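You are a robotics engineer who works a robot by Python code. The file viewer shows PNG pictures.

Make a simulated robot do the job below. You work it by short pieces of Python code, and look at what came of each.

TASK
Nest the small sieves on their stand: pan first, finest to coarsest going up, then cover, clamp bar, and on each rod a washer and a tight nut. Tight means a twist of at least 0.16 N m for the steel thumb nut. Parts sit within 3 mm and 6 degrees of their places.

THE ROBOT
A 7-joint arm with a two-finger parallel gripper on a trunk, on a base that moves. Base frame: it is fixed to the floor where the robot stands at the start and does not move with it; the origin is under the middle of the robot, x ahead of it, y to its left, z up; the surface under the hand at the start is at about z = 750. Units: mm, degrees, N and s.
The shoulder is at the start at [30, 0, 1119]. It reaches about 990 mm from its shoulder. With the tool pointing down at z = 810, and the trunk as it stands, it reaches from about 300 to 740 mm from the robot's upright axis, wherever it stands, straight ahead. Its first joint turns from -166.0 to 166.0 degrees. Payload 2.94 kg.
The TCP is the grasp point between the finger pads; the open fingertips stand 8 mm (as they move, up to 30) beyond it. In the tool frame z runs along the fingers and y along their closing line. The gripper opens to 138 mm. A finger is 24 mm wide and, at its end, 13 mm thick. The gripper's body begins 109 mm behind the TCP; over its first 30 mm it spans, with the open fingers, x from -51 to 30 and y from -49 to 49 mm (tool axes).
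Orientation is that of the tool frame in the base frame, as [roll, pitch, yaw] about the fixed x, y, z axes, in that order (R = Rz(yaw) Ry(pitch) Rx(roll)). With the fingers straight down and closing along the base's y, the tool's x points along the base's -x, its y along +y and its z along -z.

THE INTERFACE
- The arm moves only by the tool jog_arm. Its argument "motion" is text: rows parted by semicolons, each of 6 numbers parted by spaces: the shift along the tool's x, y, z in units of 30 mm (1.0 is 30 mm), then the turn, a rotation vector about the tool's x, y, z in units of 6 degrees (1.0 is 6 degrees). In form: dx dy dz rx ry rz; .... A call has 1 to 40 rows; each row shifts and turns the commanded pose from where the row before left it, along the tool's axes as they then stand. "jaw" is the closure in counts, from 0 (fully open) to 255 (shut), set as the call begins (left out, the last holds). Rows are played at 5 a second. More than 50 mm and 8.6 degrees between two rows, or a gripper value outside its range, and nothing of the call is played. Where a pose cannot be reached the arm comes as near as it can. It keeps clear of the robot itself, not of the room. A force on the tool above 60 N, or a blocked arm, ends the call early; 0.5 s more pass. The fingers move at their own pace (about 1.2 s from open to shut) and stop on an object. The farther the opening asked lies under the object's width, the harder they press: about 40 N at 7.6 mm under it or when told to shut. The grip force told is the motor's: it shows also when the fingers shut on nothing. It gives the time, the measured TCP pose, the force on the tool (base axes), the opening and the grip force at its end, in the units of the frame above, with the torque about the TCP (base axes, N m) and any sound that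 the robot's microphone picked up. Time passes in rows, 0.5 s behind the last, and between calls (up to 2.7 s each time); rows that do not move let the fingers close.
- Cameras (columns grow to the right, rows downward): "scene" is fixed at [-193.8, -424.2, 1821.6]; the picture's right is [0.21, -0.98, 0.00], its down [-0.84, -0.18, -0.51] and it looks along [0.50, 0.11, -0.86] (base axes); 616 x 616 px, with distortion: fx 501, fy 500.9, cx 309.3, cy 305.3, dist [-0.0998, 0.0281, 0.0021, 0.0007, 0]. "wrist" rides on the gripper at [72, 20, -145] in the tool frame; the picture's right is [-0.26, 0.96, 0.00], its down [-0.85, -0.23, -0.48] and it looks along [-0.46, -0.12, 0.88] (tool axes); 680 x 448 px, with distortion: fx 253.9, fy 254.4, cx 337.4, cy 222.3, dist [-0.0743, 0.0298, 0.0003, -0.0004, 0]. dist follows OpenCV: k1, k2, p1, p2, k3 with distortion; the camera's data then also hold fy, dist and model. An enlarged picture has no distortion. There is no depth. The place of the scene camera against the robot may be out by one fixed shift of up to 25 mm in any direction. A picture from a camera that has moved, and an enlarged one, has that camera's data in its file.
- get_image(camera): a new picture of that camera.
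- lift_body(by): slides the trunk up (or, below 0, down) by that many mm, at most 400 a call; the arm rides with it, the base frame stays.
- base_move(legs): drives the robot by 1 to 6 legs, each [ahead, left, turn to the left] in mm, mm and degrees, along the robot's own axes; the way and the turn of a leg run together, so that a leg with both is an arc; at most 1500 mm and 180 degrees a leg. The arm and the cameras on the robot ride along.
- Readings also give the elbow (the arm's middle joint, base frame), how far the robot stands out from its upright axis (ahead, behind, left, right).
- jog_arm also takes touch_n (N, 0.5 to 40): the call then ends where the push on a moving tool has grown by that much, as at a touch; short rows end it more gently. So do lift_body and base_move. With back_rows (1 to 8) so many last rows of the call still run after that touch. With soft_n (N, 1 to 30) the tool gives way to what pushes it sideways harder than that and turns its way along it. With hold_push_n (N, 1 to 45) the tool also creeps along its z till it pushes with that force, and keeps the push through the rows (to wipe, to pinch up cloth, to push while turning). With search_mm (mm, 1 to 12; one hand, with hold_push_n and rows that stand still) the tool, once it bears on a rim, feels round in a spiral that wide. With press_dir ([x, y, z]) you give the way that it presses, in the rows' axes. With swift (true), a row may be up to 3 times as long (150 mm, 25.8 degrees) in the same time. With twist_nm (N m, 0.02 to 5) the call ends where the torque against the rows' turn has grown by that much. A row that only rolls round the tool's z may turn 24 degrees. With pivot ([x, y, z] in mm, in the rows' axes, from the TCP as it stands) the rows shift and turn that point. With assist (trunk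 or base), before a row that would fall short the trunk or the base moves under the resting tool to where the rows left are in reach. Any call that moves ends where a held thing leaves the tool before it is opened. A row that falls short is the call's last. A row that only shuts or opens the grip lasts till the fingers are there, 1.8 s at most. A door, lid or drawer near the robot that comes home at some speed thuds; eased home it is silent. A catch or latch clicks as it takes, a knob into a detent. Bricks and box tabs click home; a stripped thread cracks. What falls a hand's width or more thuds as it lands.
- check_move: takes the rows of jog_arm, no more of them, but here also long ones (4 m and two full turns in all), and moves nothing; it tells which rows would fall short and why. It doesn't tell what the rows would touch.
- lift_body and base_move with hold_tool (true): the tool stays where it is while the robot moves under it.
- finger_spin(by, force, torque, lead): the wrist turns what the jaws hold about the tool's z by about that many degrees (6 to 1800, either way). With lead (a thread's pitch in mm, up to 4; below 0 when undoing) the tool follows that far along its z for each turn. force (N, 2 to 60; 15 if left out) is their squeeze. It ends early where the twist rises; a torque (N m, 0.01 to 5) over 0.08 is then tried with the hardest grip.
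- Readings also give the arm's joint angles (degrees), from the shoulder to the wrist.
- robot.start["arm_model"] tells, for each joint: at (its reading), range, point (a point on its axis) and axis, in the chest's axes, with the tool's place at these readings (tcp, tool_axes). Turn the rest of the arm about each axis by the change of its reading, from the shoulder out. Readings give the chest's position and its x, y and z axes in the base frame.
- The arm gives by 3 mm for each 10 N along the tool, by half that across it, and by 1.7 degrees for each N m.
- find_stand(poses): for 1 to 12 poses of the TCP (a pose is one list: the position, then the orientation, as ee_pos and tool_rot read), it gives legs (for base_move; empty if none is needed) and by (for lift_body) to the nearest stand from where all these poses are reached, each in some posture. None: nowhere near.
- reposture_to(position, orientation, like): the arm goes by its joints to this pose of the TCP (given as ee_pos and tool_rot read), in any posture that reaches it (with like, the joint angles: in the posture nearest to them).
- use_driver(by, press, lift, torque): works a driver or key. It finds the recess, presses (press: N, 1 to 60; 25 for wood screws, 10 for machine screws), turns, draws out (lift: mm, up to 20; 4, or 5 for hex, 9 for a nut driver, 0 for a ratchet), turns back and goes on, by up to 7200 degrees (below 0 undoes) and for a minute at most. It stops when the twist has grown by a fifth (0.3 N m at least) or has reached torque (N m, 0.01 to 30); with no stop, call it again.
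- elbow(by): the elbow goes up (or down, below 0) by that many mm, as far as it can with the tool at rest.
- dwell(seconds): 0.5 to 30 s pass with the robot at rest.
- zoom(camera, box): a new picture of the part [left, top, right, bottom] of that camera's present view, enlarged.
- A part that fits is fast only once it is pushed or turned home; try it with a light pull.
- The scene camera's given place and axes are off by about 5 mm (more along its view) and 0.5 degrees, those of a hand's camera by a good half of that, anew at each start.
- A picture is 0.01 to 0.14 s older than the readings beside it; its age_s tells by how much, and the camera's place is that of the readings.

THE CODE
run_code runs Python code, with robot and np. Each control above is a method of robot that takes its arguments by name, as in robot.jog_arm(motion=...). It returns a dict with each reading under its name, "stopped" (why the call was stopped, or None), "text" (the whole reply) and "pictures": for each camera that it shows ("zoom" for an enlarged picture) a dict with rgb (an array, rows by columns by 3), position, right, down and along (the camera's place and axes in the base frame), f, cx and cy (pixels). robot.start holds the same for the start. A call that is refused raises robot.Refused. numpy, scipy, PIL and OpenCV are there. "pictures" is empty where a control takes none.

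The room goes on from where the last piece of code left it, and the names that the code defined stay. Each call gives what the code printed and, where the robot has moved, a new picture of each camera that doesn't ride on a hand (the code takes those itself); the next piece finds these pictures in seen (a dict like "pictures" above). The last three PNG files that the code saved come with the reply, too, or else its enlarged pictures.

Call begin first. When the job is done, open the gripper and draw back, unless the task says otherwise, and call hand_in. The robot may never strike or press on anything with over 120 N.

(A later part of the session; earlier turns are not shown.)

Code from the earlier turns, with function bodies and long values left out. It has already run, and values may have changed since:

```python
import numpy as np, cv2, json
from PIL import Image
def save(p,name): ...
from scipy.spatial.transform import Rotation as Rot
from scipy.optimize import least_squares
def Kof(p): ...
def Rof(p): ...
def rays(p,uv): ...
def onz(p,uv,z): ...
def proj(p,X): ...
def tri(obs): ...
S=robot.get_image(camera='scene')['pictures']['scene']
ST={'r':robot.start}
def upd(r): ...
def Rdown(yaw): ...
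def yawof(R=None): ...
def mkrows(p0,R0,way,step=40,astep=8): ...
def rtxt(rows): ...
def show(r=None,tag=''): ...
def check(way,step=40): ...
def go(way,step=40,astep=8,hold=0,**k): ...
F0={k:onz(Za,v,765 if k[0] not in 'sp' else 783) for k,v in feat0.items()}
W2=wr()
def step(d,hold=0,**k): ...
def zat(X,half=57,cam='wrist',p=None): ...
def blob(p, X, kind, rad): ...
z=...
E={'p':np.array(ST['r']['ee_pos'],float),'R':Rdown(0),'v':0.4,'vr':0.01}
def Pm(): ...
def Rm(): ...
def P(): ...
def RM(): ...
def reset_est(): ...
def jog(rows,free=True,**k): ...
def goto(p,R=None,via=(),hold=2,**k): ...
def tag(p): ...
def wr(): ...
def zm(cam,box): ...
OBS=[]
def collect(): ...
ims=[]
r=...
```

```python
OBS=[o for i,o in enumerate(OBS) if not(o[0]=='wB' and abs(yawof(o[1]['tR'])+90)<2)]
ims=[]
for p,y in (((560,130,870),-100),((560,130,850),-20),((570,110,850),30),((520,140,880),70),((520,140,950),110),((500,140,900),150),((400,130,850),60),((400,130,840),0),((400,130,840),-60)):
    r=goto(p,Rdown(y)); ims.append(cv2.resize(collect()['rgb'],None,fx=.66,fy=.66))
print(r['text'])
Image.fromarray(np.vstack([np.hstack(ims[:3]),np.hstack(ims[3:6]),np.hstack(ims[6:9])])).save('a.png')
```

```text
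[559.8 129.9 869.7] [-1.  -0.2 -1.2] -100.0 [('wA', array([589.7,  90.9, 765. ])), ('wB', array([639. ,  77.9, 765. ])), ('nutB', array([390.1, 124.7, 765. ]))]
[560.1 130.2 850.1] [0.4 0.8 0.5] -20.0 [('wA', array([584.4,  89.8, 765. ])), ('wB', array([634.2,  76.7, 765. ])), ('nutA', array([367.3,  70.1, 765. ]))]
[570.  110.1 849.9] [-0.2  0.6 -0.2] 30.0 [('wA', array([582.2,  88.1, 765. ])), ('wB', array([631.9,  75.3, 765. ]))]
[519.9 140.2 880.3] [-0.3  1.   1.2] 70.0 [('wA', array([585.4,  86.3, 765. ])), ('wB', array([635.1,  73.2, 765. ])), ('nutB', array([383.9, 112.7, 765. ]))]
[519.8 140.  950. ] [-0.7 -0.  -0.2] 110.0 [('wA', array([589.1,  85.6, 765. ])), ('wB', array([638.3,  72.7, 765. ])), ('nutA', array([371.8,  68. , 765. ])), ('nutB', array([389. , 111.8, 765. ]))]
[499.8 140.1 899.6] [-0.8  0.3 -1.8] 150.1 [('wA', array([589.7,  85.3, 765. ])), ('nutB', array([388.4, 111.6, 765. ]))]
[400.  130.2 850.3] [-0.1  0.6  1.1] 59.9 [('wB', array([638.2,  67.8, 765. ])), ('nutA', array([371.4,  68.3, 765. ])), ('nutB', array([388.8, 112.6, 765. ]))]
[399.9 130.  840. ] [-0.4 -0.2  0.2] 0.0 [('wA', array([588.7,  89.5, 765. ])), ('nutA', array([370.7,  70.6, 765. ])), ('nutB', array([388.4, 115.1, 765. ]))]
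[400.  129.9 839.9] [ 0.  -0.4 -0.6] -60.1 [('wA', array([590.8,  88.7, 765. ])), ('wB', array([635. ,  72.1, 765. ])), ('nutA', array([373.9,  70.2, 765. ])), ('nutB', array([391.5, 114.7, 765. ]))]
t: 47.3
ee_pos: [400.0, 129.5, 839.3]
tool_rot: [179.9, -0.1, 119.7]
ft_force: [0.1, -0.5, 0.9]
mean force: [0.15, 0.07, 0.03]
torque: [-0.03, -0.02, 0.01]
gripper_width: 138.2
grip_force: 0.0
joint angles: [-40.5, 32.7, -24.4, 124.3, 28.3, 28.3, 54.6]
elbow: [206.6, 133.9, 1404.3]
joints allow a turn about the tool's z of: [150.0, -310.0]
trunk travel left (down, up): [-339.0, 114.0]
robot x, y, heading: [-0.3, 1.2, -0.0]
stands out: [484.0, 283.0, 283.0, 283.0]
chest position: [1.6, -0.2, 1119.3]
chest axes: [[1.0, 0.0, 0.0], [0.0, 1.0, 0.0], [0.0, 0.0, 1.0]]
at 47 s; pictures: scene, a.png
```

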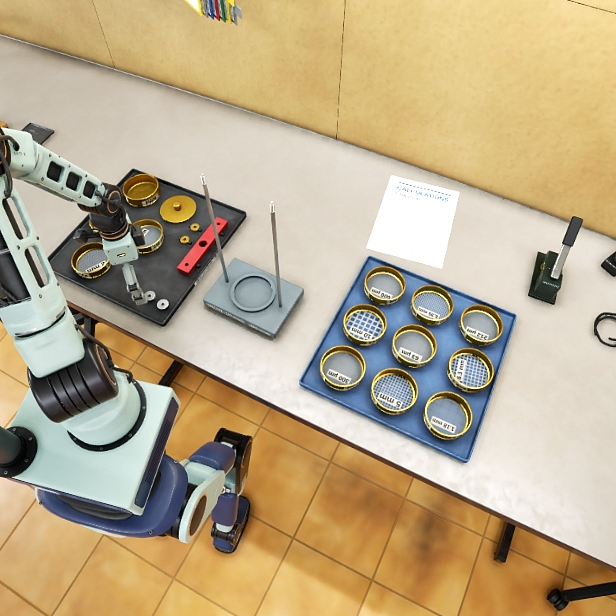

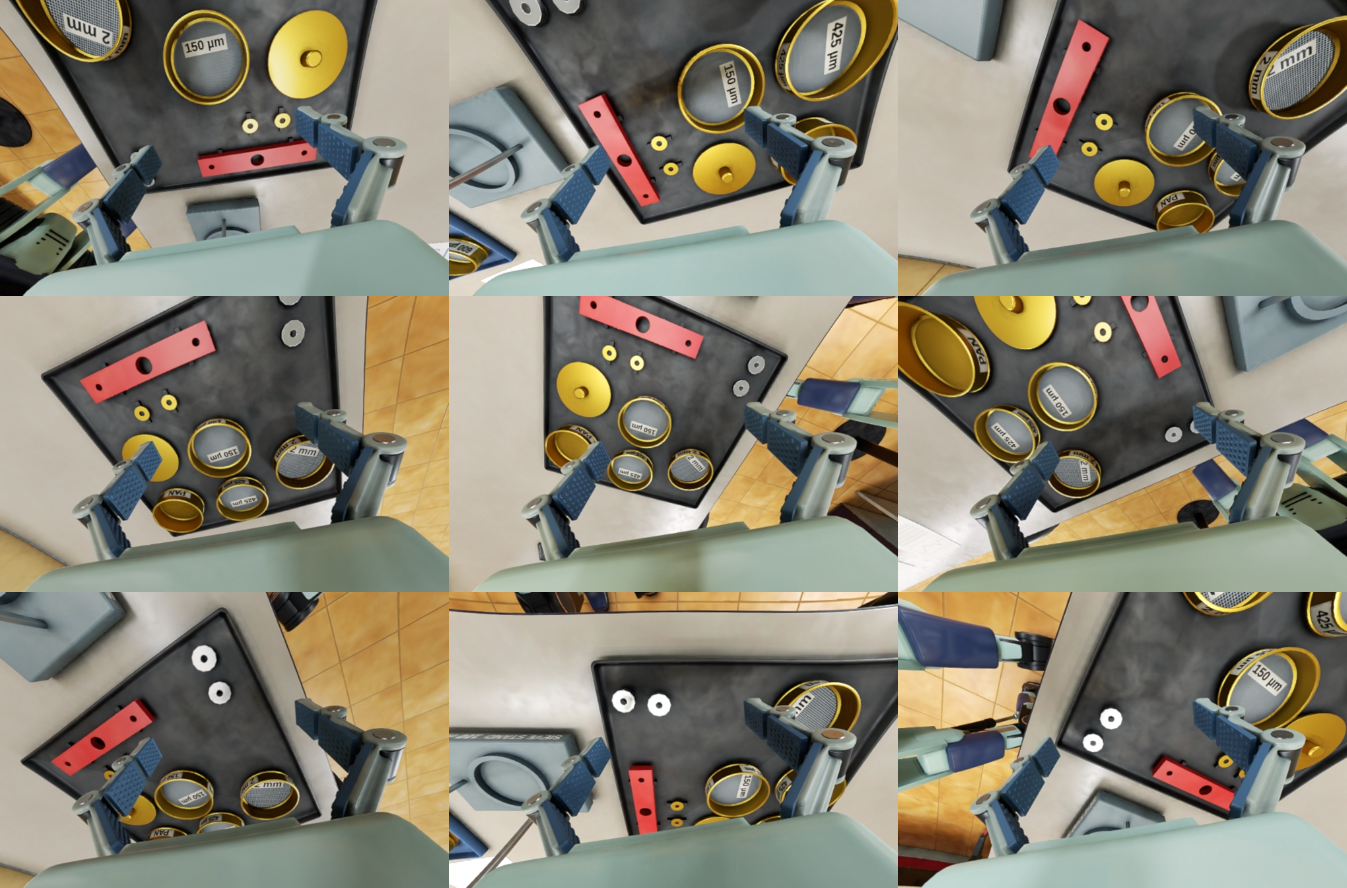

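```python
Rs=[];ts=[]
for k,z,q,c in OBS:
    Rs.append(z['tR'].T@Rof(z['raw'])); ts.append(z['tR'].T@(z['raw']['position']-z['tp']))
Rtc0=Rot.from_matrix(Rs).mean().as_matrix(); t0=np.mean(ts,0)
print(t0,np.std(ts,0),np.round(Rtc0,4).tolist(), np.degrees([Rot.from_matrix(Rtc0.T@R).as_rotvec() for R in Rs]).std(0).round(3).tolist())
keys=['wA','wB','nutA','nutB']
def camfrom(z,x):
    R=z['tR']@Rtc0@Rot.from_rotvec(x[:3]*1e-3).as_matrix(); q=dict(z)
    q['position']=z['tp']+z['tR']@(t0+x[3:6]); q['right'],q['down'],q['along']=R.T
    return q
def res(x,obs):
    out=[]
    for k,z,q,c in obs:
        X=x[6+3*keys.index(k):9+3*keys.index(k)]; cam=camfrom(z,x)
        pts=onz(cam,c,X[2])[:,:2].astype(np.float32)
        M=cv2.moments((pts-X[:2].astype(np.float32)).reshape(-1,1,2)); 
        pts=onz(cam,c,X[2])[:,:2]-X[:2]; a=pts; b=np.roll(pts,-1,0); cr=a[:,0]*b[:,1]-a[:,1]*b[:,0]
        cen=((a+b)*cr[:,None]).sum(0)/(3*cr.sum())
        out+=list(cen)
    return np.array(out)
x0=np.r_[np.zeros(6),np.concatenate([F0[k] for k in keys])]
obs=OBS
for it in range(3):
    s=least_squares(res,x0,args=(obs,),loss='soft_l1',f_scale=0.4); e=res(s.x,obs).reshape(-1,2)
    n=np.linalg.norm(e,axis=1); print(len(obs),np.sqrt((n**2).mean()),np.median(n)); x0=s.x
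    obs=[o for o,m in zip(obs,n) if m<(2.5,1.3,1.3)[it]]
np.set_printoptions(precision=2,suppress=True)
print(s.x[:6],s.x[6:].reshape(-1,3))
J=s.jac; print(np.sqrt(np.diag(np.linalg.inv(J.T@J)))*0.35)
for o,ee in zip(obs,res(s.x,obs).reshape(-1,2)): print(o[0],o[1]['tp'].round(0),round(yawof(o[1]['tR'])),ee)
```

```text
[  71.9   19.9 -144.2] [0.7 0.9 0.8] [[-0.2626, -0.8488, -0.4589], [0.9649, -0.2309, -0.125], [0.0002, -0.4756, 0.8796]] [0.108, 0.076, 0.136]
48 1.7496788166662949 0.5330822634380423
44 0.6523112336574205 0.4978199463270065
40 0.4926923507149926 0.4104629281093339
[  2.06   7.05  -5.89  -3.8   -3.13 629.6 ] [[586.56  89.79 140.23]
 [635.08  77.52 140.55]
 [374.32  71.1  144.11]
 [390.63 113.79 143.79]]
[  1.25   1.81   1.62   0.39   0.53 148.47   0.24   0.2  148.33   0.4
   0.29 148.2    0.27   0.33 148.26   0.23   0.25 148.21]
wA [519. 131. 999.] 0 [-0.16  0.48]
wB [519. 131. 999.] 0 [-0.23  0.49]
nutA [519. 131. 999.] 0 [-0.12  0.23]
nutB [519. 131. 999.] 0 [0.01 0.28]
wA [559. 110. 899.] 0 [-0.2   0.06]
wB [559. 110. 899.] 0 [-0.06 -0.02]
wA [480. 130. 900.] 0 [ 0.37 -0.24]
wB [480. 130. 900.] 0 [ 0.24 -0.17]
nutA [480. 130. 900.] 0 [ 0.06 -0.54]
nutB [480. 130. 900.] 0 [ 0.19 -0.44]
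wA [480. 149. 900.] -45 [-0.02  0.46]
wB [480. 149. 900.] -45 [-0.09  0.59]
nutA [480. 149. 900.] -45 [-0.12  0.44]
nutB [480. 149. 900.] -45 [-0.12  0.33]
wA [500. 150. 950.] -90 [-0.41 -0.03]
nutA [500. 150. 950.] -90 [-0.18 -0.06]
nutB [500. 150. 950.] -90 [-0.47 -0.16]
wA [500. 150. 950.] -140 [0.02 0.09]
wB [500. 150. 950.] -140 [-0.03  0.25]
nutA [500. 150. 950.] -140 [-0.08 -0.72]
nutB [500. 150. 950.] -140 [-0.05 -0.6 ]
wA [560. 130. 870.] -100 [ 0.43 -0.53]
wB [560. 130. 870.] -100 [ 0.53 -0.63]
wA [560. 130. 850.] -20 [-0.17 -0.95]
wB [560. 130. 850.] -20 [-0.17 -0.91]
wA [570. 110. 850.] 30 [0.75 0.41]
wB [570. 110. 850.] 30 [0.77 0.48]
wA [520. 140. 880.] 70 [-0.21  0.07]
wB [520. 140. 880.] 70 [-0.56  0.02]
nutB [520. 140. 880.] 70 [0.1  0.03]
wA [520. 140. 950.] 110 [ 0.17 -0.22]
wB [520. 140. 950.] 110 [-0.03 -0.41]
nutA [520. 140. 950.] 110 [0.27 0.22]
nutB [520. 140. 950.] 110 [0.37 0.32]
nutB [500. 140. 900.] 150 [-0.1  -0.04]
nutA [400. 130. 850.] 60 [ 0.23 -0.19]
nutB [400. 130. 850.] 60 [-0.02 -0.26]
wA [400. 130. 840.] -60 [-0.12  0.  ]
nutA [400. 130. 840.] -60 [-0.01  0.26]
nutB [400. 130. 840.] -60 [0.04 0.37]
at 47 s; pictures: none, as the robot has not moved
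```

```python
OBS=list(obs)
def Rt(yaw,rx=0,ry=0): return Rdown(yaw)@Rot.from_euler('xy',[rx,ry],degrees=True).as_matrix()
ims=[]
for p,R in (((500,150,900),Rt(0,0,25)),((520,150,900),Rt(0,0,-20)),((520,120,900),Rt(0,-25,0)),((520,200,900),Rt(0,20,0)),((520,150,900),Rt(0,0,0))):
    print(R[:,2])
    r=goto(p,R); ims.append(cv2.resize(collect()['rgb'],None,fx=.66,fy=.66))
Image.fromarray(np.vstack([np.hstack(ims[:2]),np.hstack(ims[2:4])])).save('a.png')
def res2(x,obs): return np.r_[res(x,obs),x[3:6]*0.35/3]
x0=np.r_[np.zeros(6),np.concatenate([F0[k] for k in keys])]
obs=OBS
for it in range(3):
    s=least_squares(res2,x0,args=(obs,),loss='soft_l1',f_scale=0.4); e=res(s.x,obs).reshape(-1,2)
    n=np.linalg.norm(e,axis=1); print(len(obs),np.sqrt((n**2).mean()),np.median(n)); x0=s.x
    obs=[o for o,m in zip(obs,n) if m<(2.5,1.5,1.5)[it]]
print(s.x[:6],s.x[6:].reshape(-1,3))
J=s.jac; print(np.sqrt(np.diag(np.linalg.inv(J.T@J)))*0.35)
for o,ee in list(zip(obs,res(s.x,obs).reshape(-1,2)))[38:]: print(o[0],o[1]['tp'].round(0),round(yawof(o[1]['tR'])),ee)
```

```text
[-0.42  0.   -0.91]
[499.76 150.07 899.73] [-0.86  0.23 -0.93] -0.0 [('wA', array([587.6,  87.4, 765. ])), ('nutA', array([368.6,  68.6, 765. ]))]
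[ 0.34  0.   -0.94]
[520.26 149.69 900.2 ] [ 1.04 -1.19  0.8 ] -0.0 [('wA', array([582.2,  90.1, 765. ])), ('wB', array([631.5,  77. , 765. ]))]
[ 0.    0.42 -0.91]
[519.59 119.68 899.68] [-1.79 -1.38 -1.38] -0.0 [('wA', array([584.7,  87.3, 765. ])), ('wB', array([634. ,  74.3, 765. ])), ('nutA', array([374.7,  70.6, 765. ])), ('nutB', array([384.9, 113.9, 765. ]))]
[ 0.   -0.34 -0.94]
[520.2  200.07 900.19] [0.9  0.33 0.81] -0.0 [('wA', array([585. ,  89.7, 765. ])), ('wB', array([634.5,  76.7, 765. ])), ('nutA', array([367.9,  69.9, 765. ])), ('nutB', array([385.1, 113.8, 765. ]))]
[ 0.  0. -1.]
[519.79 150.12 900.17] [-0.99  0.58  0.83] 0.1 [('wA', array([583.5,  89.6, 765. ])), ('wB', array([633. ,  76.4, 765. ])), ('nutA', array([366.1,  71.5, 765. ])), ('nutB', array([383.6, 115.3, 765. ]))]
56 1.269179236393655 0.527363203036191
55 0.7565987430428693 0.5050059964383061
50 0.5766434984651061 0.47686116012932467
[ 4.13  9.82 -8.25 -3.58 -4.01  4.87] [[587.15  89.75 762.96]
 [636.38  77.27 762.2 ]
 [373.71  70.37 766.88]
 [390.11 113.34 766.75]]
[1.37 1.56 1.35 0.46 0.47 0.6  0.29 0.2  0.56 0.38 0.26 0.6  0.27 0.29
 0.56 0.21 0.21 0.56]
wA [500. 150. 900.] 0 [0.35 0.48]
nutA [500. 150. 900.] 0 [0.01 0.31]
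wA [520. 120. 900.] 0 [1.05 0.3 ]
nutB [520. 120. 900.] 0 [0.56 0.49]
wA [520. 200. 900.] 0 [-0.5   0.28]
wB [520. 200. 900.] 0 [-0.53  0.14]
nutA [520. 200. 900.] 0 [0.67 0.14]
nutB [520. 200. 900.] 0 [ 0.49 -0.18]
wA [520. 150. 900.] 0 [-0.31 -0.12]
wB [520. 150. 900.] 0 [-0.3  -0.37]
nutA [520. 150. 900.] 0 [0.43 0.61]
nutB [520. 150. 900.] 0 [0.5  0.38]
at 56 s; pictures: scene, a.png
```

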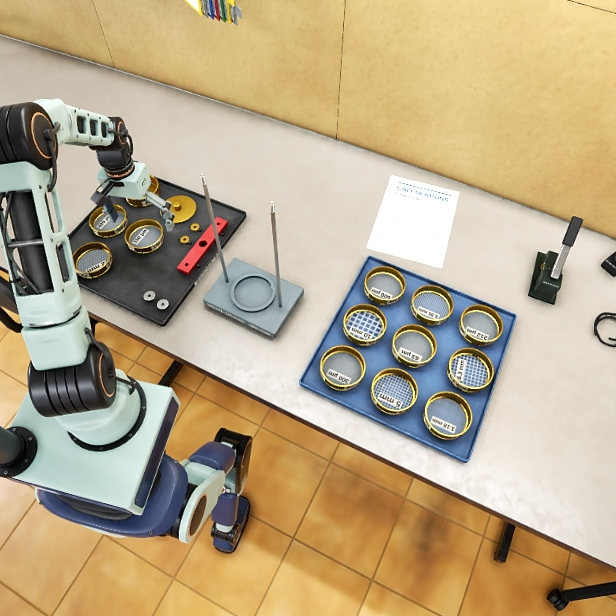

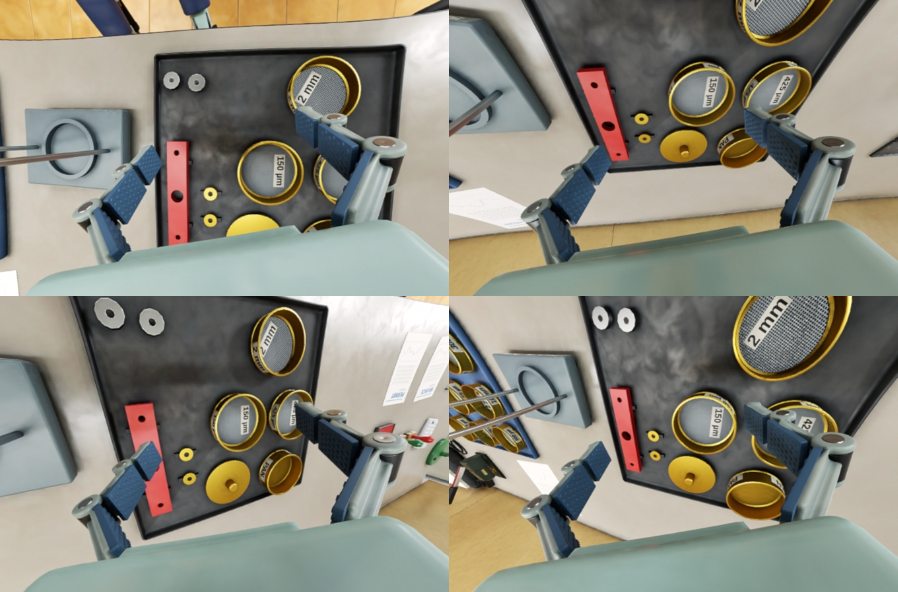

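```python
OBS=list(obs)
views={}
for k,z,q,c in OBS: views.setdefault(tuple(np.round(z['tp'],3)),[]).append((k,z,q,c))
views=list(views.values()); nv=len(views)
# perspective-corrected centres as rays in the camera frame
def cray(k,z,c,x):
    X=x[6+3*keys.index(k):9+3*keys.index(k)]; cam=camfrom(z,x)
    a=onz(cam,c,X[2])[:,:2]-X[:2]; b=np.roll(a,-1,0); cr=a[:,0]*b[:,1]-a[:,1]*b[:,0]
    cen=((a+b)*cr[:,None]).sum(0)/(3*cr.sum())
    v=(np.r_[cen+X[:2],X[2]]-cam['position'])@Rof(cam); return v[:2]/v[2]
VR=[[(keys.index(k),cray(k,z,c,s.x)) for k,z,q,c in v] for v in views]
def res3(x,sf):
    out=[]; Rc=Rtc0@Rot.from_rotvec(x[:3]*1e-3).as_matrix(); X=x[6:18].reshape(4,3); f=1+x[18]*1e-3
    for i,(v,vr) in enumerate(zip(views,VR)):
        d=x[19+6*i:25+6*i]; z=v[0][1]
        tR=z['tR']@Rot.from_rotvec(d[3:]*1e-3).as_matrix(); tp=z['tp']+d[:3]
        for j,n in vr:
            w=(X[j]-tp-tR@(t0+x[3:6]))@(tR@Rc); out+=list((w[:2]/w[2]*f-n)*w[2]/(0.08 if j<2 else 0.15))
        out+=list(d[:3]/0.4)+list(d[3:]/1.3)
    out+=list(x[3:6]/3)+[x[18]/sf]+[(X[0,2]-X[1,2])/0.1,(X[2,2]-X[3,2])/0.1]
    return np.array(out)
for sf in (0.01,10):
    s3=least_squares(res3,np.r_[s.x,0,np.zeros(6*nv)],args=(sf,),loss='soft_l1',f_scale=1.5)
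    print(sf,s3.cost,s3.x[:6],s3.x[18],'\n',s3.x[6:18].reshape(-1,3)); print(np.sqrt(np.diag(np.linalg.inv(s3.jac.T@s3.jac)))[:19])
print(s3.x[19:].reshape(-1,6).std(0))
r=jog([np.zeros(6)]*3,jaw=255); show(); r=jog([np.zeros(6)]*3); show()
Wc=wr(); save(Wc,'a.png')
u,v=proj(Wc,P()+RM()@np.array([0,0,20.])); Zc=zm('wrist',[u-57,v-38,u+57,v+38]); save(Zc,'b.png')
```

```text
0.01 36.12977341005465 [ 4.76  6.58 -6.84 -4.09 -3.23  4.02] -1.2416009794166163e-06 
 [[587.02  89.64 764.17]
 [635.85  77.28 764.15]
 [373.86  70.58 767.99]
 [390.32 113.57 767.98]]
[1.21 1.5  2.01 0.39 0.4  0.84 0.27 0.25 0.75 0.37 0.34 0.76 0.33 0.35
 0.76 0.28 0.28 0.76 0.01]
10 36.12898382417278 [ 4.78  6.58 -6.84 -4.11 -3.24  4.04] -0.12725147324397826 
 [[587.03  89.64 764.17]
 [635.85  77.28 764.15]
 [373.86  70.58 767.99]
 [390.32 113.57 767.98]]
[1.35 1.5  2.01 0.66 0.42 1.   0.28 0.25 0.75 0.38 0.35 0.76 0.33 0.35
 0.77 0.28 0.28 0.77 3.2 ]
[0.37 0.21 0.45 0.47 0.64 1.27]
 t 57.5 pos [518.8, 150.2, 900.9] rot [-179.9, -0.1, -179.8] F [-0.2, 0.6, -0.6] T [-0.02, 0.03, -0.01] w 0.0 g 31.4 stop None
 t 58.2 pos [518.8, 150.2, 900.9] rot [-179.9, -0.1, -179.8] F [1.0, 0.4, 0.4] T [0.03, -0.04, 0.0] w 0.0 g 31.6 stop None
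at 58 s; pictures: scene, a.png, b.png
```

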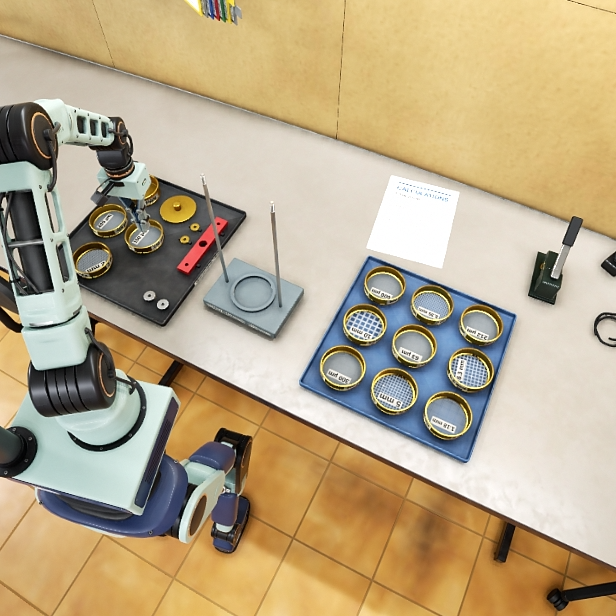

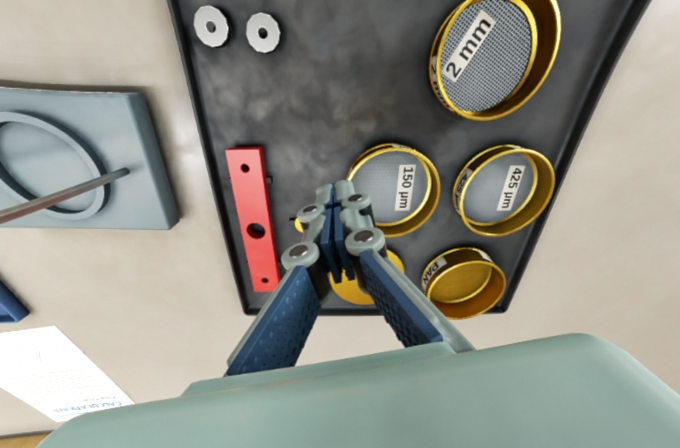

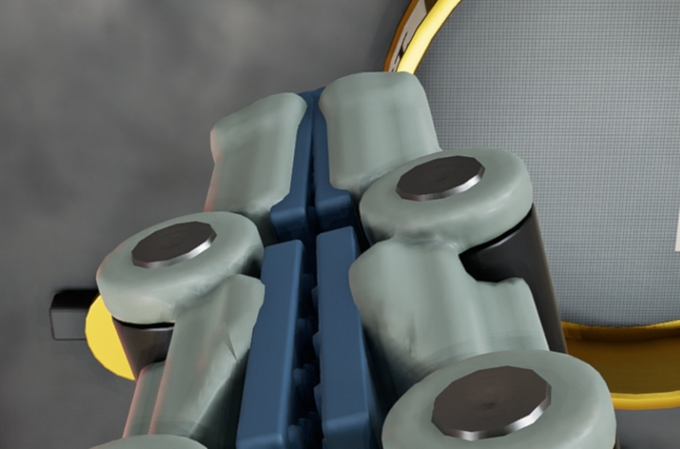

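```python
CAL=s3.x[:6].copy()
def fix(p):
    q=camfrom(p,CAL)
    for k in('position','right','down','along'): p[k]=q[k]
    return p
for p in (Zc,Wc,W2): 
    if 'tp' in p: fix(p)
for i,k in enumerate(keys): F0[k]=s3.x[6+3*i:9+3*i].copy()
def draw(p,polys,name=None,col=(255,0,255),sc=1):
    im=p['rgb'].copy() if isinstance(p,dict) else p
    if sc!=1: im=cv2.resize(im,None,fx=sc,fy=sc,interpolation=cv2.INTER_CUBIC)
    for X in polys:
        uv=(proj(p,X).reshape(-1,2)+0.5)*sc-0.5
        if len(uv)==1: cv2.drawMarker(im,tuple(int(round(a)) for a in uv[0]),col,cv2.MARKER_CROSS,10,1)
        else: cv2.polylines(im,[np.round(uv*16).astype(np.int32)],False,col,1,cv2.LINE_AA,4)
    if name: Image.fromarray(im).save(name)
    return im
def T2W(X,p=None): 
    return (np.array(X,float)@(RM() if p is None else p['tR']).T)+(P() if p is None else p['tp'])
draw(Zc,[T2W([[12,0,-30],[12,0,30]],Zc),T2W([[12,-13,30],[12,13,30]],Zc),T2W([[12,-13,0],[12,13,0]],Zc)],'a.png')
r=goto((470,160,800),Rdown(0)); show()
r=step((0,0,-25),step=2,touch_n=2); show(); print(r['text'])
r=robot.dwell(seconds=1); upd(r); print(r['text'])
```

```text
t 59.3 pos [469.3, 159.3, 800.6] rot [-179.9, 0.0, -179.7] F [0.6, 0.4, -0.3] T [-0.01, 0.0, -0.01] w 0.0 g 31.7 stop None
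STOPPED stopped in row 13: the force on the tool changed by as much as was asked; the commanded pose now lies on the row's line, as far along as the tool got
 t 62.4 pos [470.4, 159.9, 780.5] rot [-179.9, -0.1, -179.7] F [-0.5, -0.5, 1.2] T [0.01, 0.0, 0.0] w 0.0 g 31.9 stop stopped in row 13: the force on the tool changed by as much as was asked; the commanded pose now lies on the row's line, as far along as the tool got
t: 62.4
ee_pos: [470.4, 159.9, 780.5]
tool_rot: [-179.9, -0.1, -179.7]
ft_force: [-0.5, -0.5, 1.2]
torque: [0.01, 0.0, 0.0]
gripper_width: 0.0
grip_force: 31.9
joint angles: [-23.8, 45.3, -4.7, 107.7, 7.1, 27.4, 13.9]
elbow: [284.9, 108.5, 1347.4]
joints allow a turn about the tool's z of: [200.0, -240.0]
trunk travel left (down, up): [-339.0, 115.0]
robot x, y, heading: [-0.3, 1.2, -0.0]
stands out: [522.0, 283.0, 283.0, 283.0]
chest position: [1.6, -0.2, 1119.2]
chest axes: [[1.0, 0.0, 0.0], [0.0, 1.0, 0.0], [0.0, 0.0, 1.0]]
stopped in row 13: the force on the tool changed by as much as was asked; the commanded pose now lies on the row's line, as far along as the tool got
t: 63.4
ee_pos: [470.4, 159.9, 780.5]
tool_rot: [-179.9, -0.1, -179.7]
ft_force: [-0.3, 0.2, 0.8]
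mean force: [0.23, 0.02, 0.14]
torque: [0.0, 0.01, 0.04]
gripper_width: 0.0
grip_force: 31.7
joint angles: [-23.8, 45.3, -4.7, 107.7, 7.1, 27.4, 13.9]
elbow: [284.9, 108.5, 1347.4]
trunk travel left (down, up): [-339.0, 115.0]
robot x, y, heading: [-0.3, 1.2, -0.0]
stands out: [522.0, 283.0, 283.0, 283.0]
chest position: [1.6, -0.2, 1119.3]
chest axes: [[1.0, 0.0, 0.0], [0.0, 1.0, 0.0], [0.0, 0.0, 1.0]]
at 63 s; pictures: scene, a.png
```

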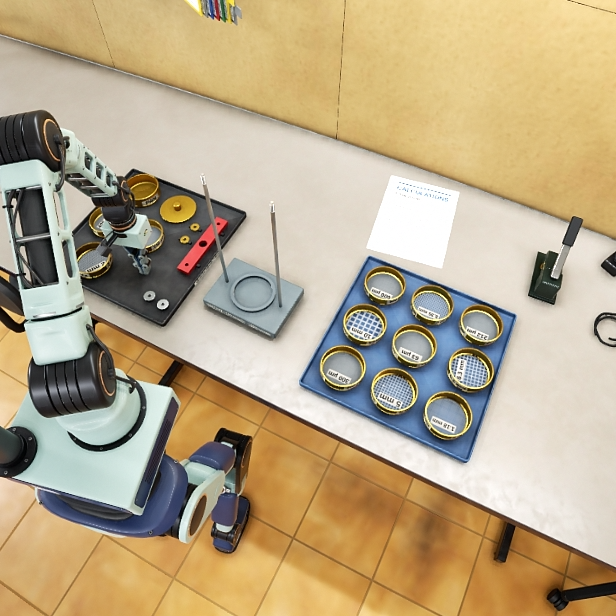

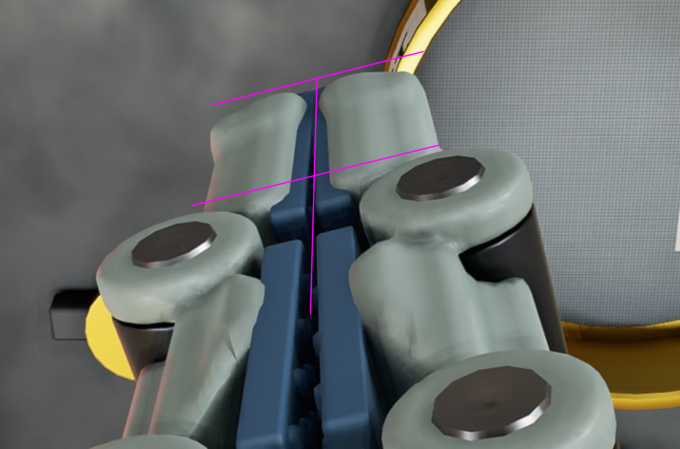

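```python
def mf(n=4):
    r=jog([np.zeros(6)]*n); return np.array(r['mean force'])
def jaw(c,n=1):
    r=jog([np.zeros(6)]*n,jaw=int(c)); return r
step((0,0,-1.0),hold=2,free=False); print(P(),Pm(),mf())
step((0,0,-1.0),hold=2,free=False); print(P(),Pm(),mf())
TIP={}
for c in (255,215,190,128,60,40):
    goto((470,160,790),Rdown(0)); jaw(c); jaw(c,3); w=ST['r']['gripper_width']
    goto((470,160,785),Rdown(0))
    r=step((0,0,-24),step=1,touch_n=2.5); z1=Pm()[2]
    step((0,0,-1.0),hold=2,free=False); f=mf(); z2=Pm()[2]
    step((0,0,6.0),hold=2); z3=Pm()[2]
    print(c,w,z1,z2,z3,f,ST['r']['gripper_width'])
goto((470,160,850),Rdown(0));show()
```

```text
[470.4 159.9 779.5] [470.4 159.9 780.5] [-0.23 -0.07  2.48]
[470.4 159.9 778.5] [470.4 159.9 780.4] [-0.61  0.26  5.13]
STOPPED stopped in row 7: the force on the tool changed by as much as was asked; the commanded pose now lies on the row's line, as far along as the tool got
255 0.0 779.9 779.9 785.3 [-0.58  0.16  2.7 ] 0.0
STOPPED stopped in row 4: the force on the tool changed by as much as was asked; the commanded pose now lies on the row's line, as far along as the tool got
215 21.9 782.8 782.8 787.5 [-0.45 -0.19  2.8 ] 21.9
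STOPPED stopped in row 3: the force on the tool changed by as much as was asked; the commanded pose now lies on the row's line, as far along as the tool got
190 34.5 783.0 783.0 788.7 [-0.31 -0.14  3.  ] 34.5
STOPPED stopped in row 5: the force on the tool changed by as much as was asked; the commanded pose now lies on the row's line, as far along as the tool got
128 69.2 782.1 782.0 787.7 [-0.36  0.15  2.76] 69.2
STOPPED stopped in row 13: the force on the tool changed by as much as was asked; the commanded pose now lies on the row's line, as far along as the tool got
60 105.4 775.5 775.3 779.4 [0.18 0.75 2.58] 105.4
STOPPED stopped in row 16: the force on the tool changed by as much as was asked; the commanded pose now lies on the row's line, as far along as the tool got
40 116.1 772.0 771.9 776.7 [ 0.55 -1.17  2.52] 115.9
 t 110.5 pos [471.2, 161.5, 850.0] rot [-180.0, 0.1, 179.8] F [1.0, -0.4, -0.8] T [0.02, 0.01, -0.05] w 115.9 g 0.1 stop None
at 111 s; pictures: scene
```

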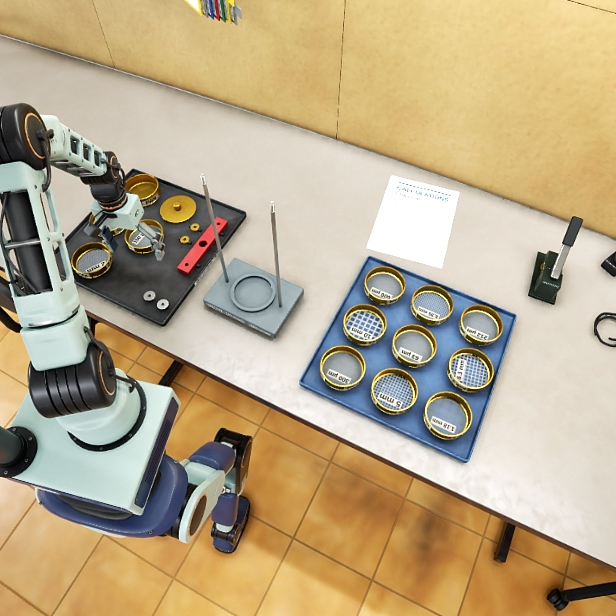

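```python
def tipext(w): return float(np.interp(w,[0,22,34.5,50,69,90,105.4,116,128,138.2],[26.7,29.1,29.8,30,28.8,25.5,21.5,18.2,13.3,8]))
def cnt(w): return int(round(np.interp(w,[0,21.9,34.5,69.2,105.4,116.1,138.2],[255,215,190,128,60,40,0])))
jaw(0)
r=goto((420,160,800),Rt(30,0,-25)); show()
w=wr(); save(w,'a.png')
za=zat(F0['s150']-[0,0,12],half=70,p=w); save(za,'b.png')
zb=zat(F0['pan']-[0,0,12],half=57,p=w); save(zb,'c.png')
```

```text
t 112.8 pos [419.6, 161.4, 799.7] rot [-180.0, 24.7, -149.8] F [-0.4, 0.1, -0.6] T [-0.04, 0.03, 0.05] w 137.6 g 0.0 stop None
at 113 s; pictures: scene, a.png, b.png, c.png
```

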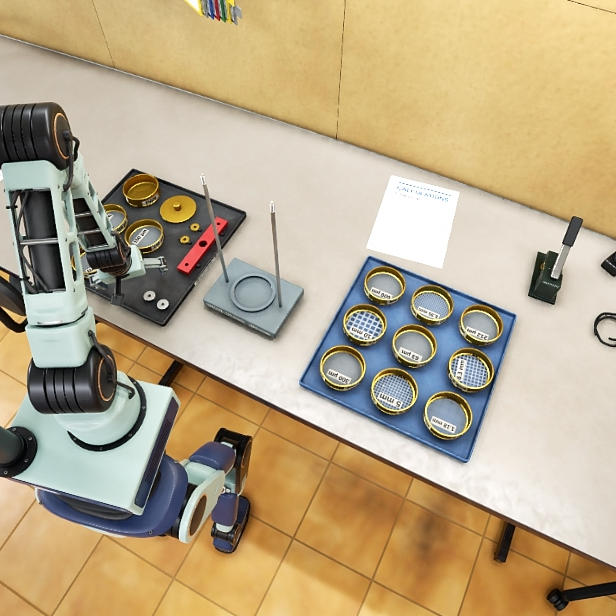

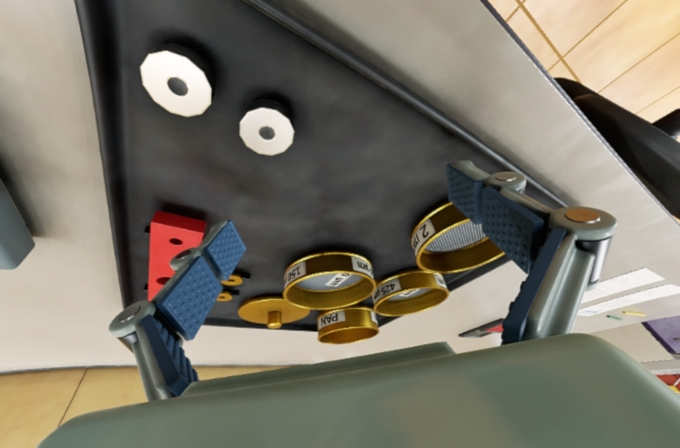

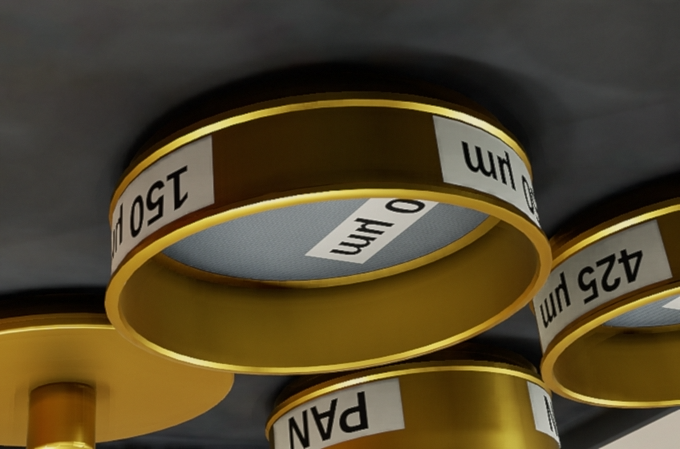

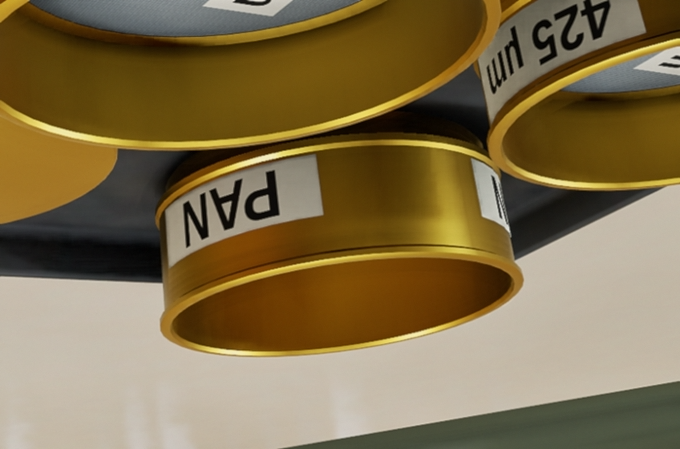

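```python
from scipy.ndimage import map_coordinates, gaussian_filter1d
def circ(c,r,z=None,n=120):
    a=np.linspace(0,2*np.pi,n+1); z=c[2] if z is None else z
    return np.c_[c[0]+r*np.cos(a),c[1]+r*np.sin(a),np.full(n+1,z)]
def yel(p):
    im=cv2.GaussianBlur(p['rgb'].astype(np.float32),(0,0),0.7)
    return (im[...,0]*0.5+im[...,1]*0.5-im[...,2])
def rimpts(p,c,r,win=5,n=180,marg=-8,ch=None,thr=25):
    Y=yel(p) if ch is None else ch; H,Wd=Y.shape; out=[]; ds=np.arange(-win,win,0.05)
    for a in np.linspace(0,2*np.pi,n,endpoint=False):
        e=np.array([np.cos(a),np.sin(a),0])
        if e@(p['position']-c)>r+marg: continue
        uv=proj(p,c+np.outer(r+ds,e))
        if uv.min()<2 or uv[:,0].max()>Wd-3 or uv[:,1].max()>H-3: continue
        v=map_coordinates(Y,[uv[:,1],uv[:,0]],order=1)
        lo=np.median(v[-20:]); 
        if lo>thr+10: continue
        idx=np.where(v>lo+thr)[0]
        if len(idx)==0: continue
        i=idx[-1]; pk=v[max(0,i-16):i+1].max(); idx=np.where(v>(lo+pk)/2)[0]; i=idx[idx<=i+10][-1]
        out.append(uv[i])
    return np.array(out)
def fitc(pp,c,r,freez=False,freer=True):
    def f(x):
        z=x[3] if freez else c[2]; rr=x[2] if freer else r
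        return np.concatenate([np.linalg.norm(onz(p,uv,z).reshape(-1,3)[:,:2]-x[:2],axis=1)-rr for p,uv in pp if len(uv)])
    s=least_squares(f,[c[0],c[1],r,c[2]],loss='cauchy',f_scale=0.25); e=f(s.x)
    return np.array([s.x[0],s.x[1],s.x[3] if freez else c[2]]),(s.x[2] if freer else r),(len(e),int((abs(e)<0.4).sum()),round(float(np.median(abs(e))),2))
r=goto((600,200,900),Rdown(0),via=[((470,170,900),Rdown(0))]); show()
w=wr(); 
zc=zat(F0['s150'],half=110,p=w)
c=F0['s150'].copy(); c[2]=787; rr=53
for it in range(3):
    pc=rimpts(zc,c,rr,win=6); c,rr,q=fitc([(zc,pc)],c,rr); print(c,rr,q)
pa=np.array([(106,300),(116,328),(150,352),(200,368),(260,375),(330,372),(400,360),(460,339),(510,312),(541,285),(552,258)],float)
c,rr,q=fitc([(zc,pc),(za,pa)],c,rr,freez=True); print(c,rr,q)
draw(zc,[circ(c,rr)],'a.png',sc=1.5)
draw(za,[circ(c,rr),circ(c,rr,c[2]-26),circ(c,47,753.5)],'b.png',sc=1.5)
save(w,'c.png')
```

```text
t 115.3 pos [599.3, 200.0, 899.2] rot [-179.9, -0.2, -179.8] F [-0.7, -0.4, 0.7] T [0.0, 0.03, 0.01] w 137.6 g 0.1 stop None
[567.19 197.4  787.  ] 52.171270374005516 (180, 180, 0.06)
[567.2 197.4 787. ] 52.15967601636904 (180, 180, 0.05)
[567.2  197.39 787.  ] 52.158890086313924 (180, 180, 0.05)
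[567.2  197.39 787.04] 52.15158464496159 (191, 182, 0.05)
at 115 s; pictures: scene, a.png, b.png, c.png
```

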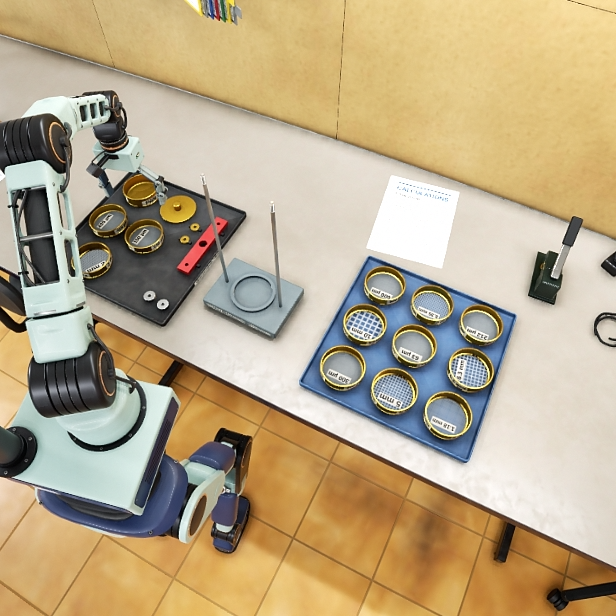

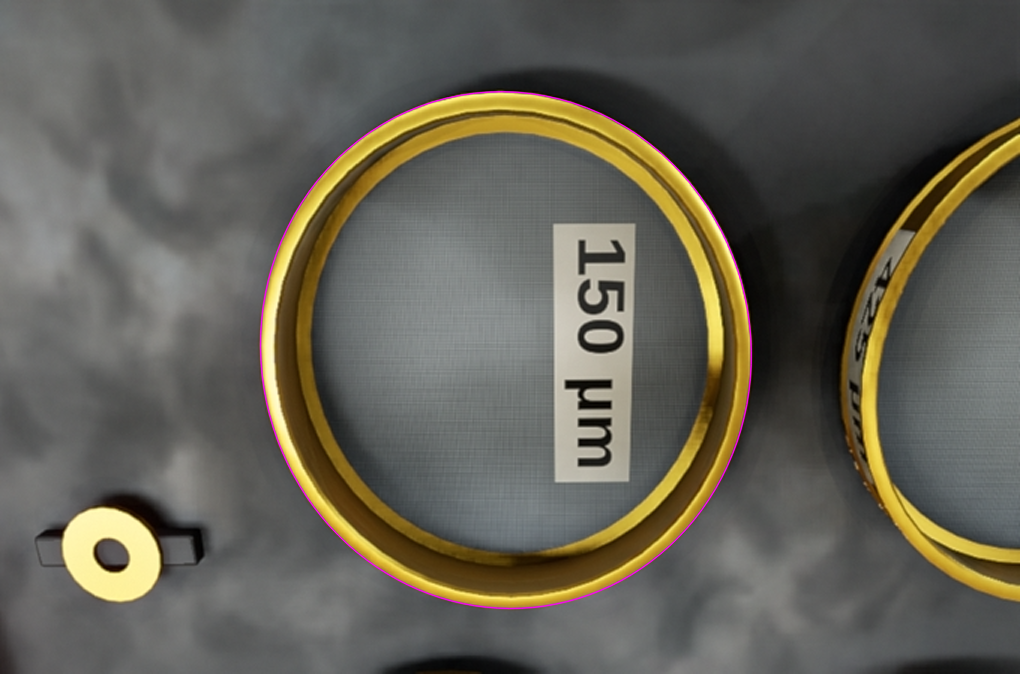

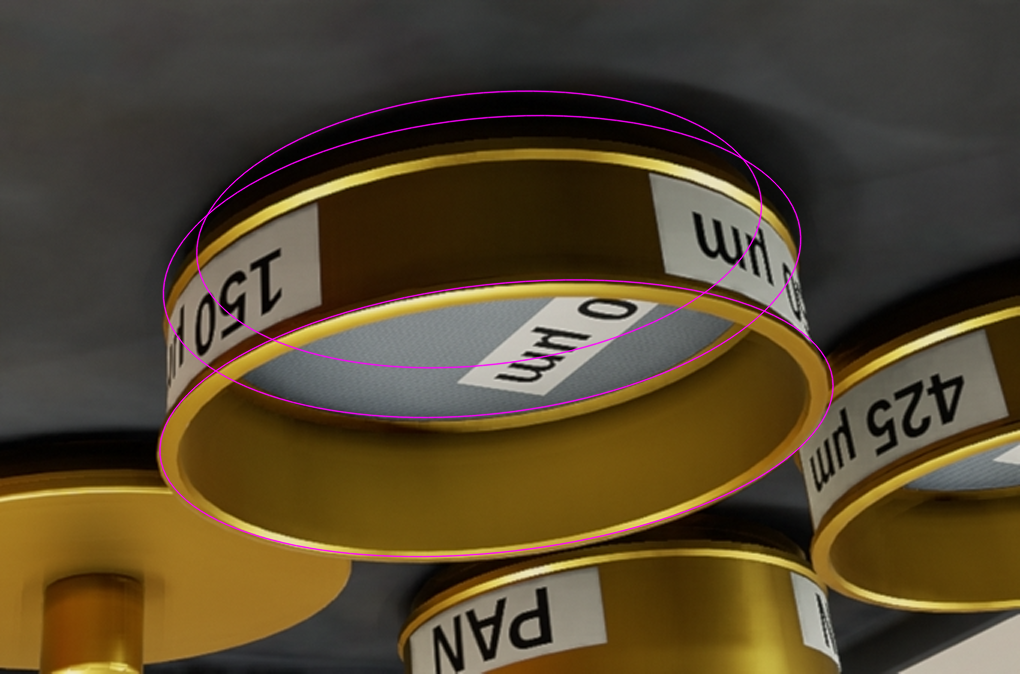

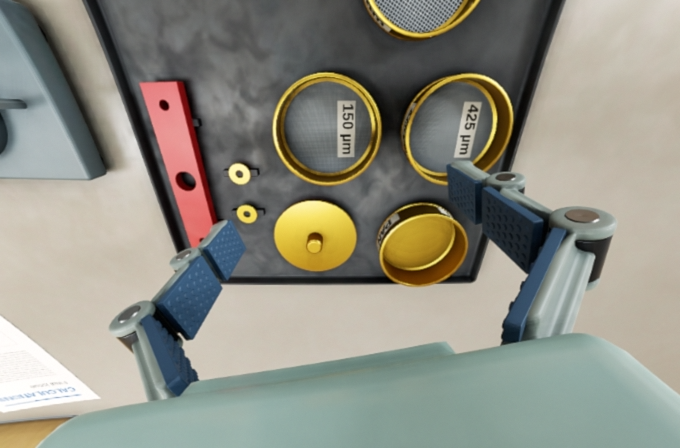

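```python
RS=52.1
F0['s150']=c.copy()
V=[]
r=goto((480,110,930),Rdown(0)); w=wr(); V.append(zat(np.array([437,-150,770.]),half=120,p=w))
r=goto((480,110,1225),Rdown(0)); w=wr(); T1=[zat(np.array([452,-76,1135.]),p=w),zat(np.array([410,-226,1135.]),p=w)]
print(check([((470,-140,1225),Rdown(55))]))
r=goto((470,-140,1225),Rdown(55)); w=wr(); V.append(zat(np.array([437,-150,770.]),half=70,p=w)); T2=[zat(np.array([452,-76,1135.]),p=w),zat(np.array([410,-226,1135.]),p=w)]
print(r['text'])
save(w,'a.png')
Image.fromarray(np.hstack([v['rgb'] for v in V])).save('b.png')
Image.fromarray(np.vstack([np.hstack([v['rgb'] for v in T1]),np.hstack([v['rgb'] for v in T2])])).save('c.png')
```

```text
every row is in reach
t: 120.9
ee_pos: [469.6, -139.0, 1225.1]
tool_rot: [180.0, -0.1, -125.3]
ft_force: [0.0, -0.4, 1.1]
mean force: [-0.5, -0.82, -0.23]
torque: [0.02, 0.0, -0.04]
gripper_width: 137.6
grip_force: 0.1
joint angles: [6.1, 12.8, -14.2, 77.6, 2.9, 90.1, -74.7]
elbow: [142.1, -20.6, 1463.4]
joints allow a turn about the tool's z of: [280.0, -100.0]
trunk travel left (down, up): [-339.0, 115.0]
robot x, y, heading: [-0.3, 1.2, -0.0]
stands out: [550.0, 283.0, 283.0, 283.0]
chest position: [1.7, -0.2, 1119.3]
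chest axes: [[1.0, 0.0, -0.0002], [0.0, 1.0, 0.0], [0.0002, 0.0, 1.0]]
at 121 s; pictures: scene, a.png, b.png, c.png
```

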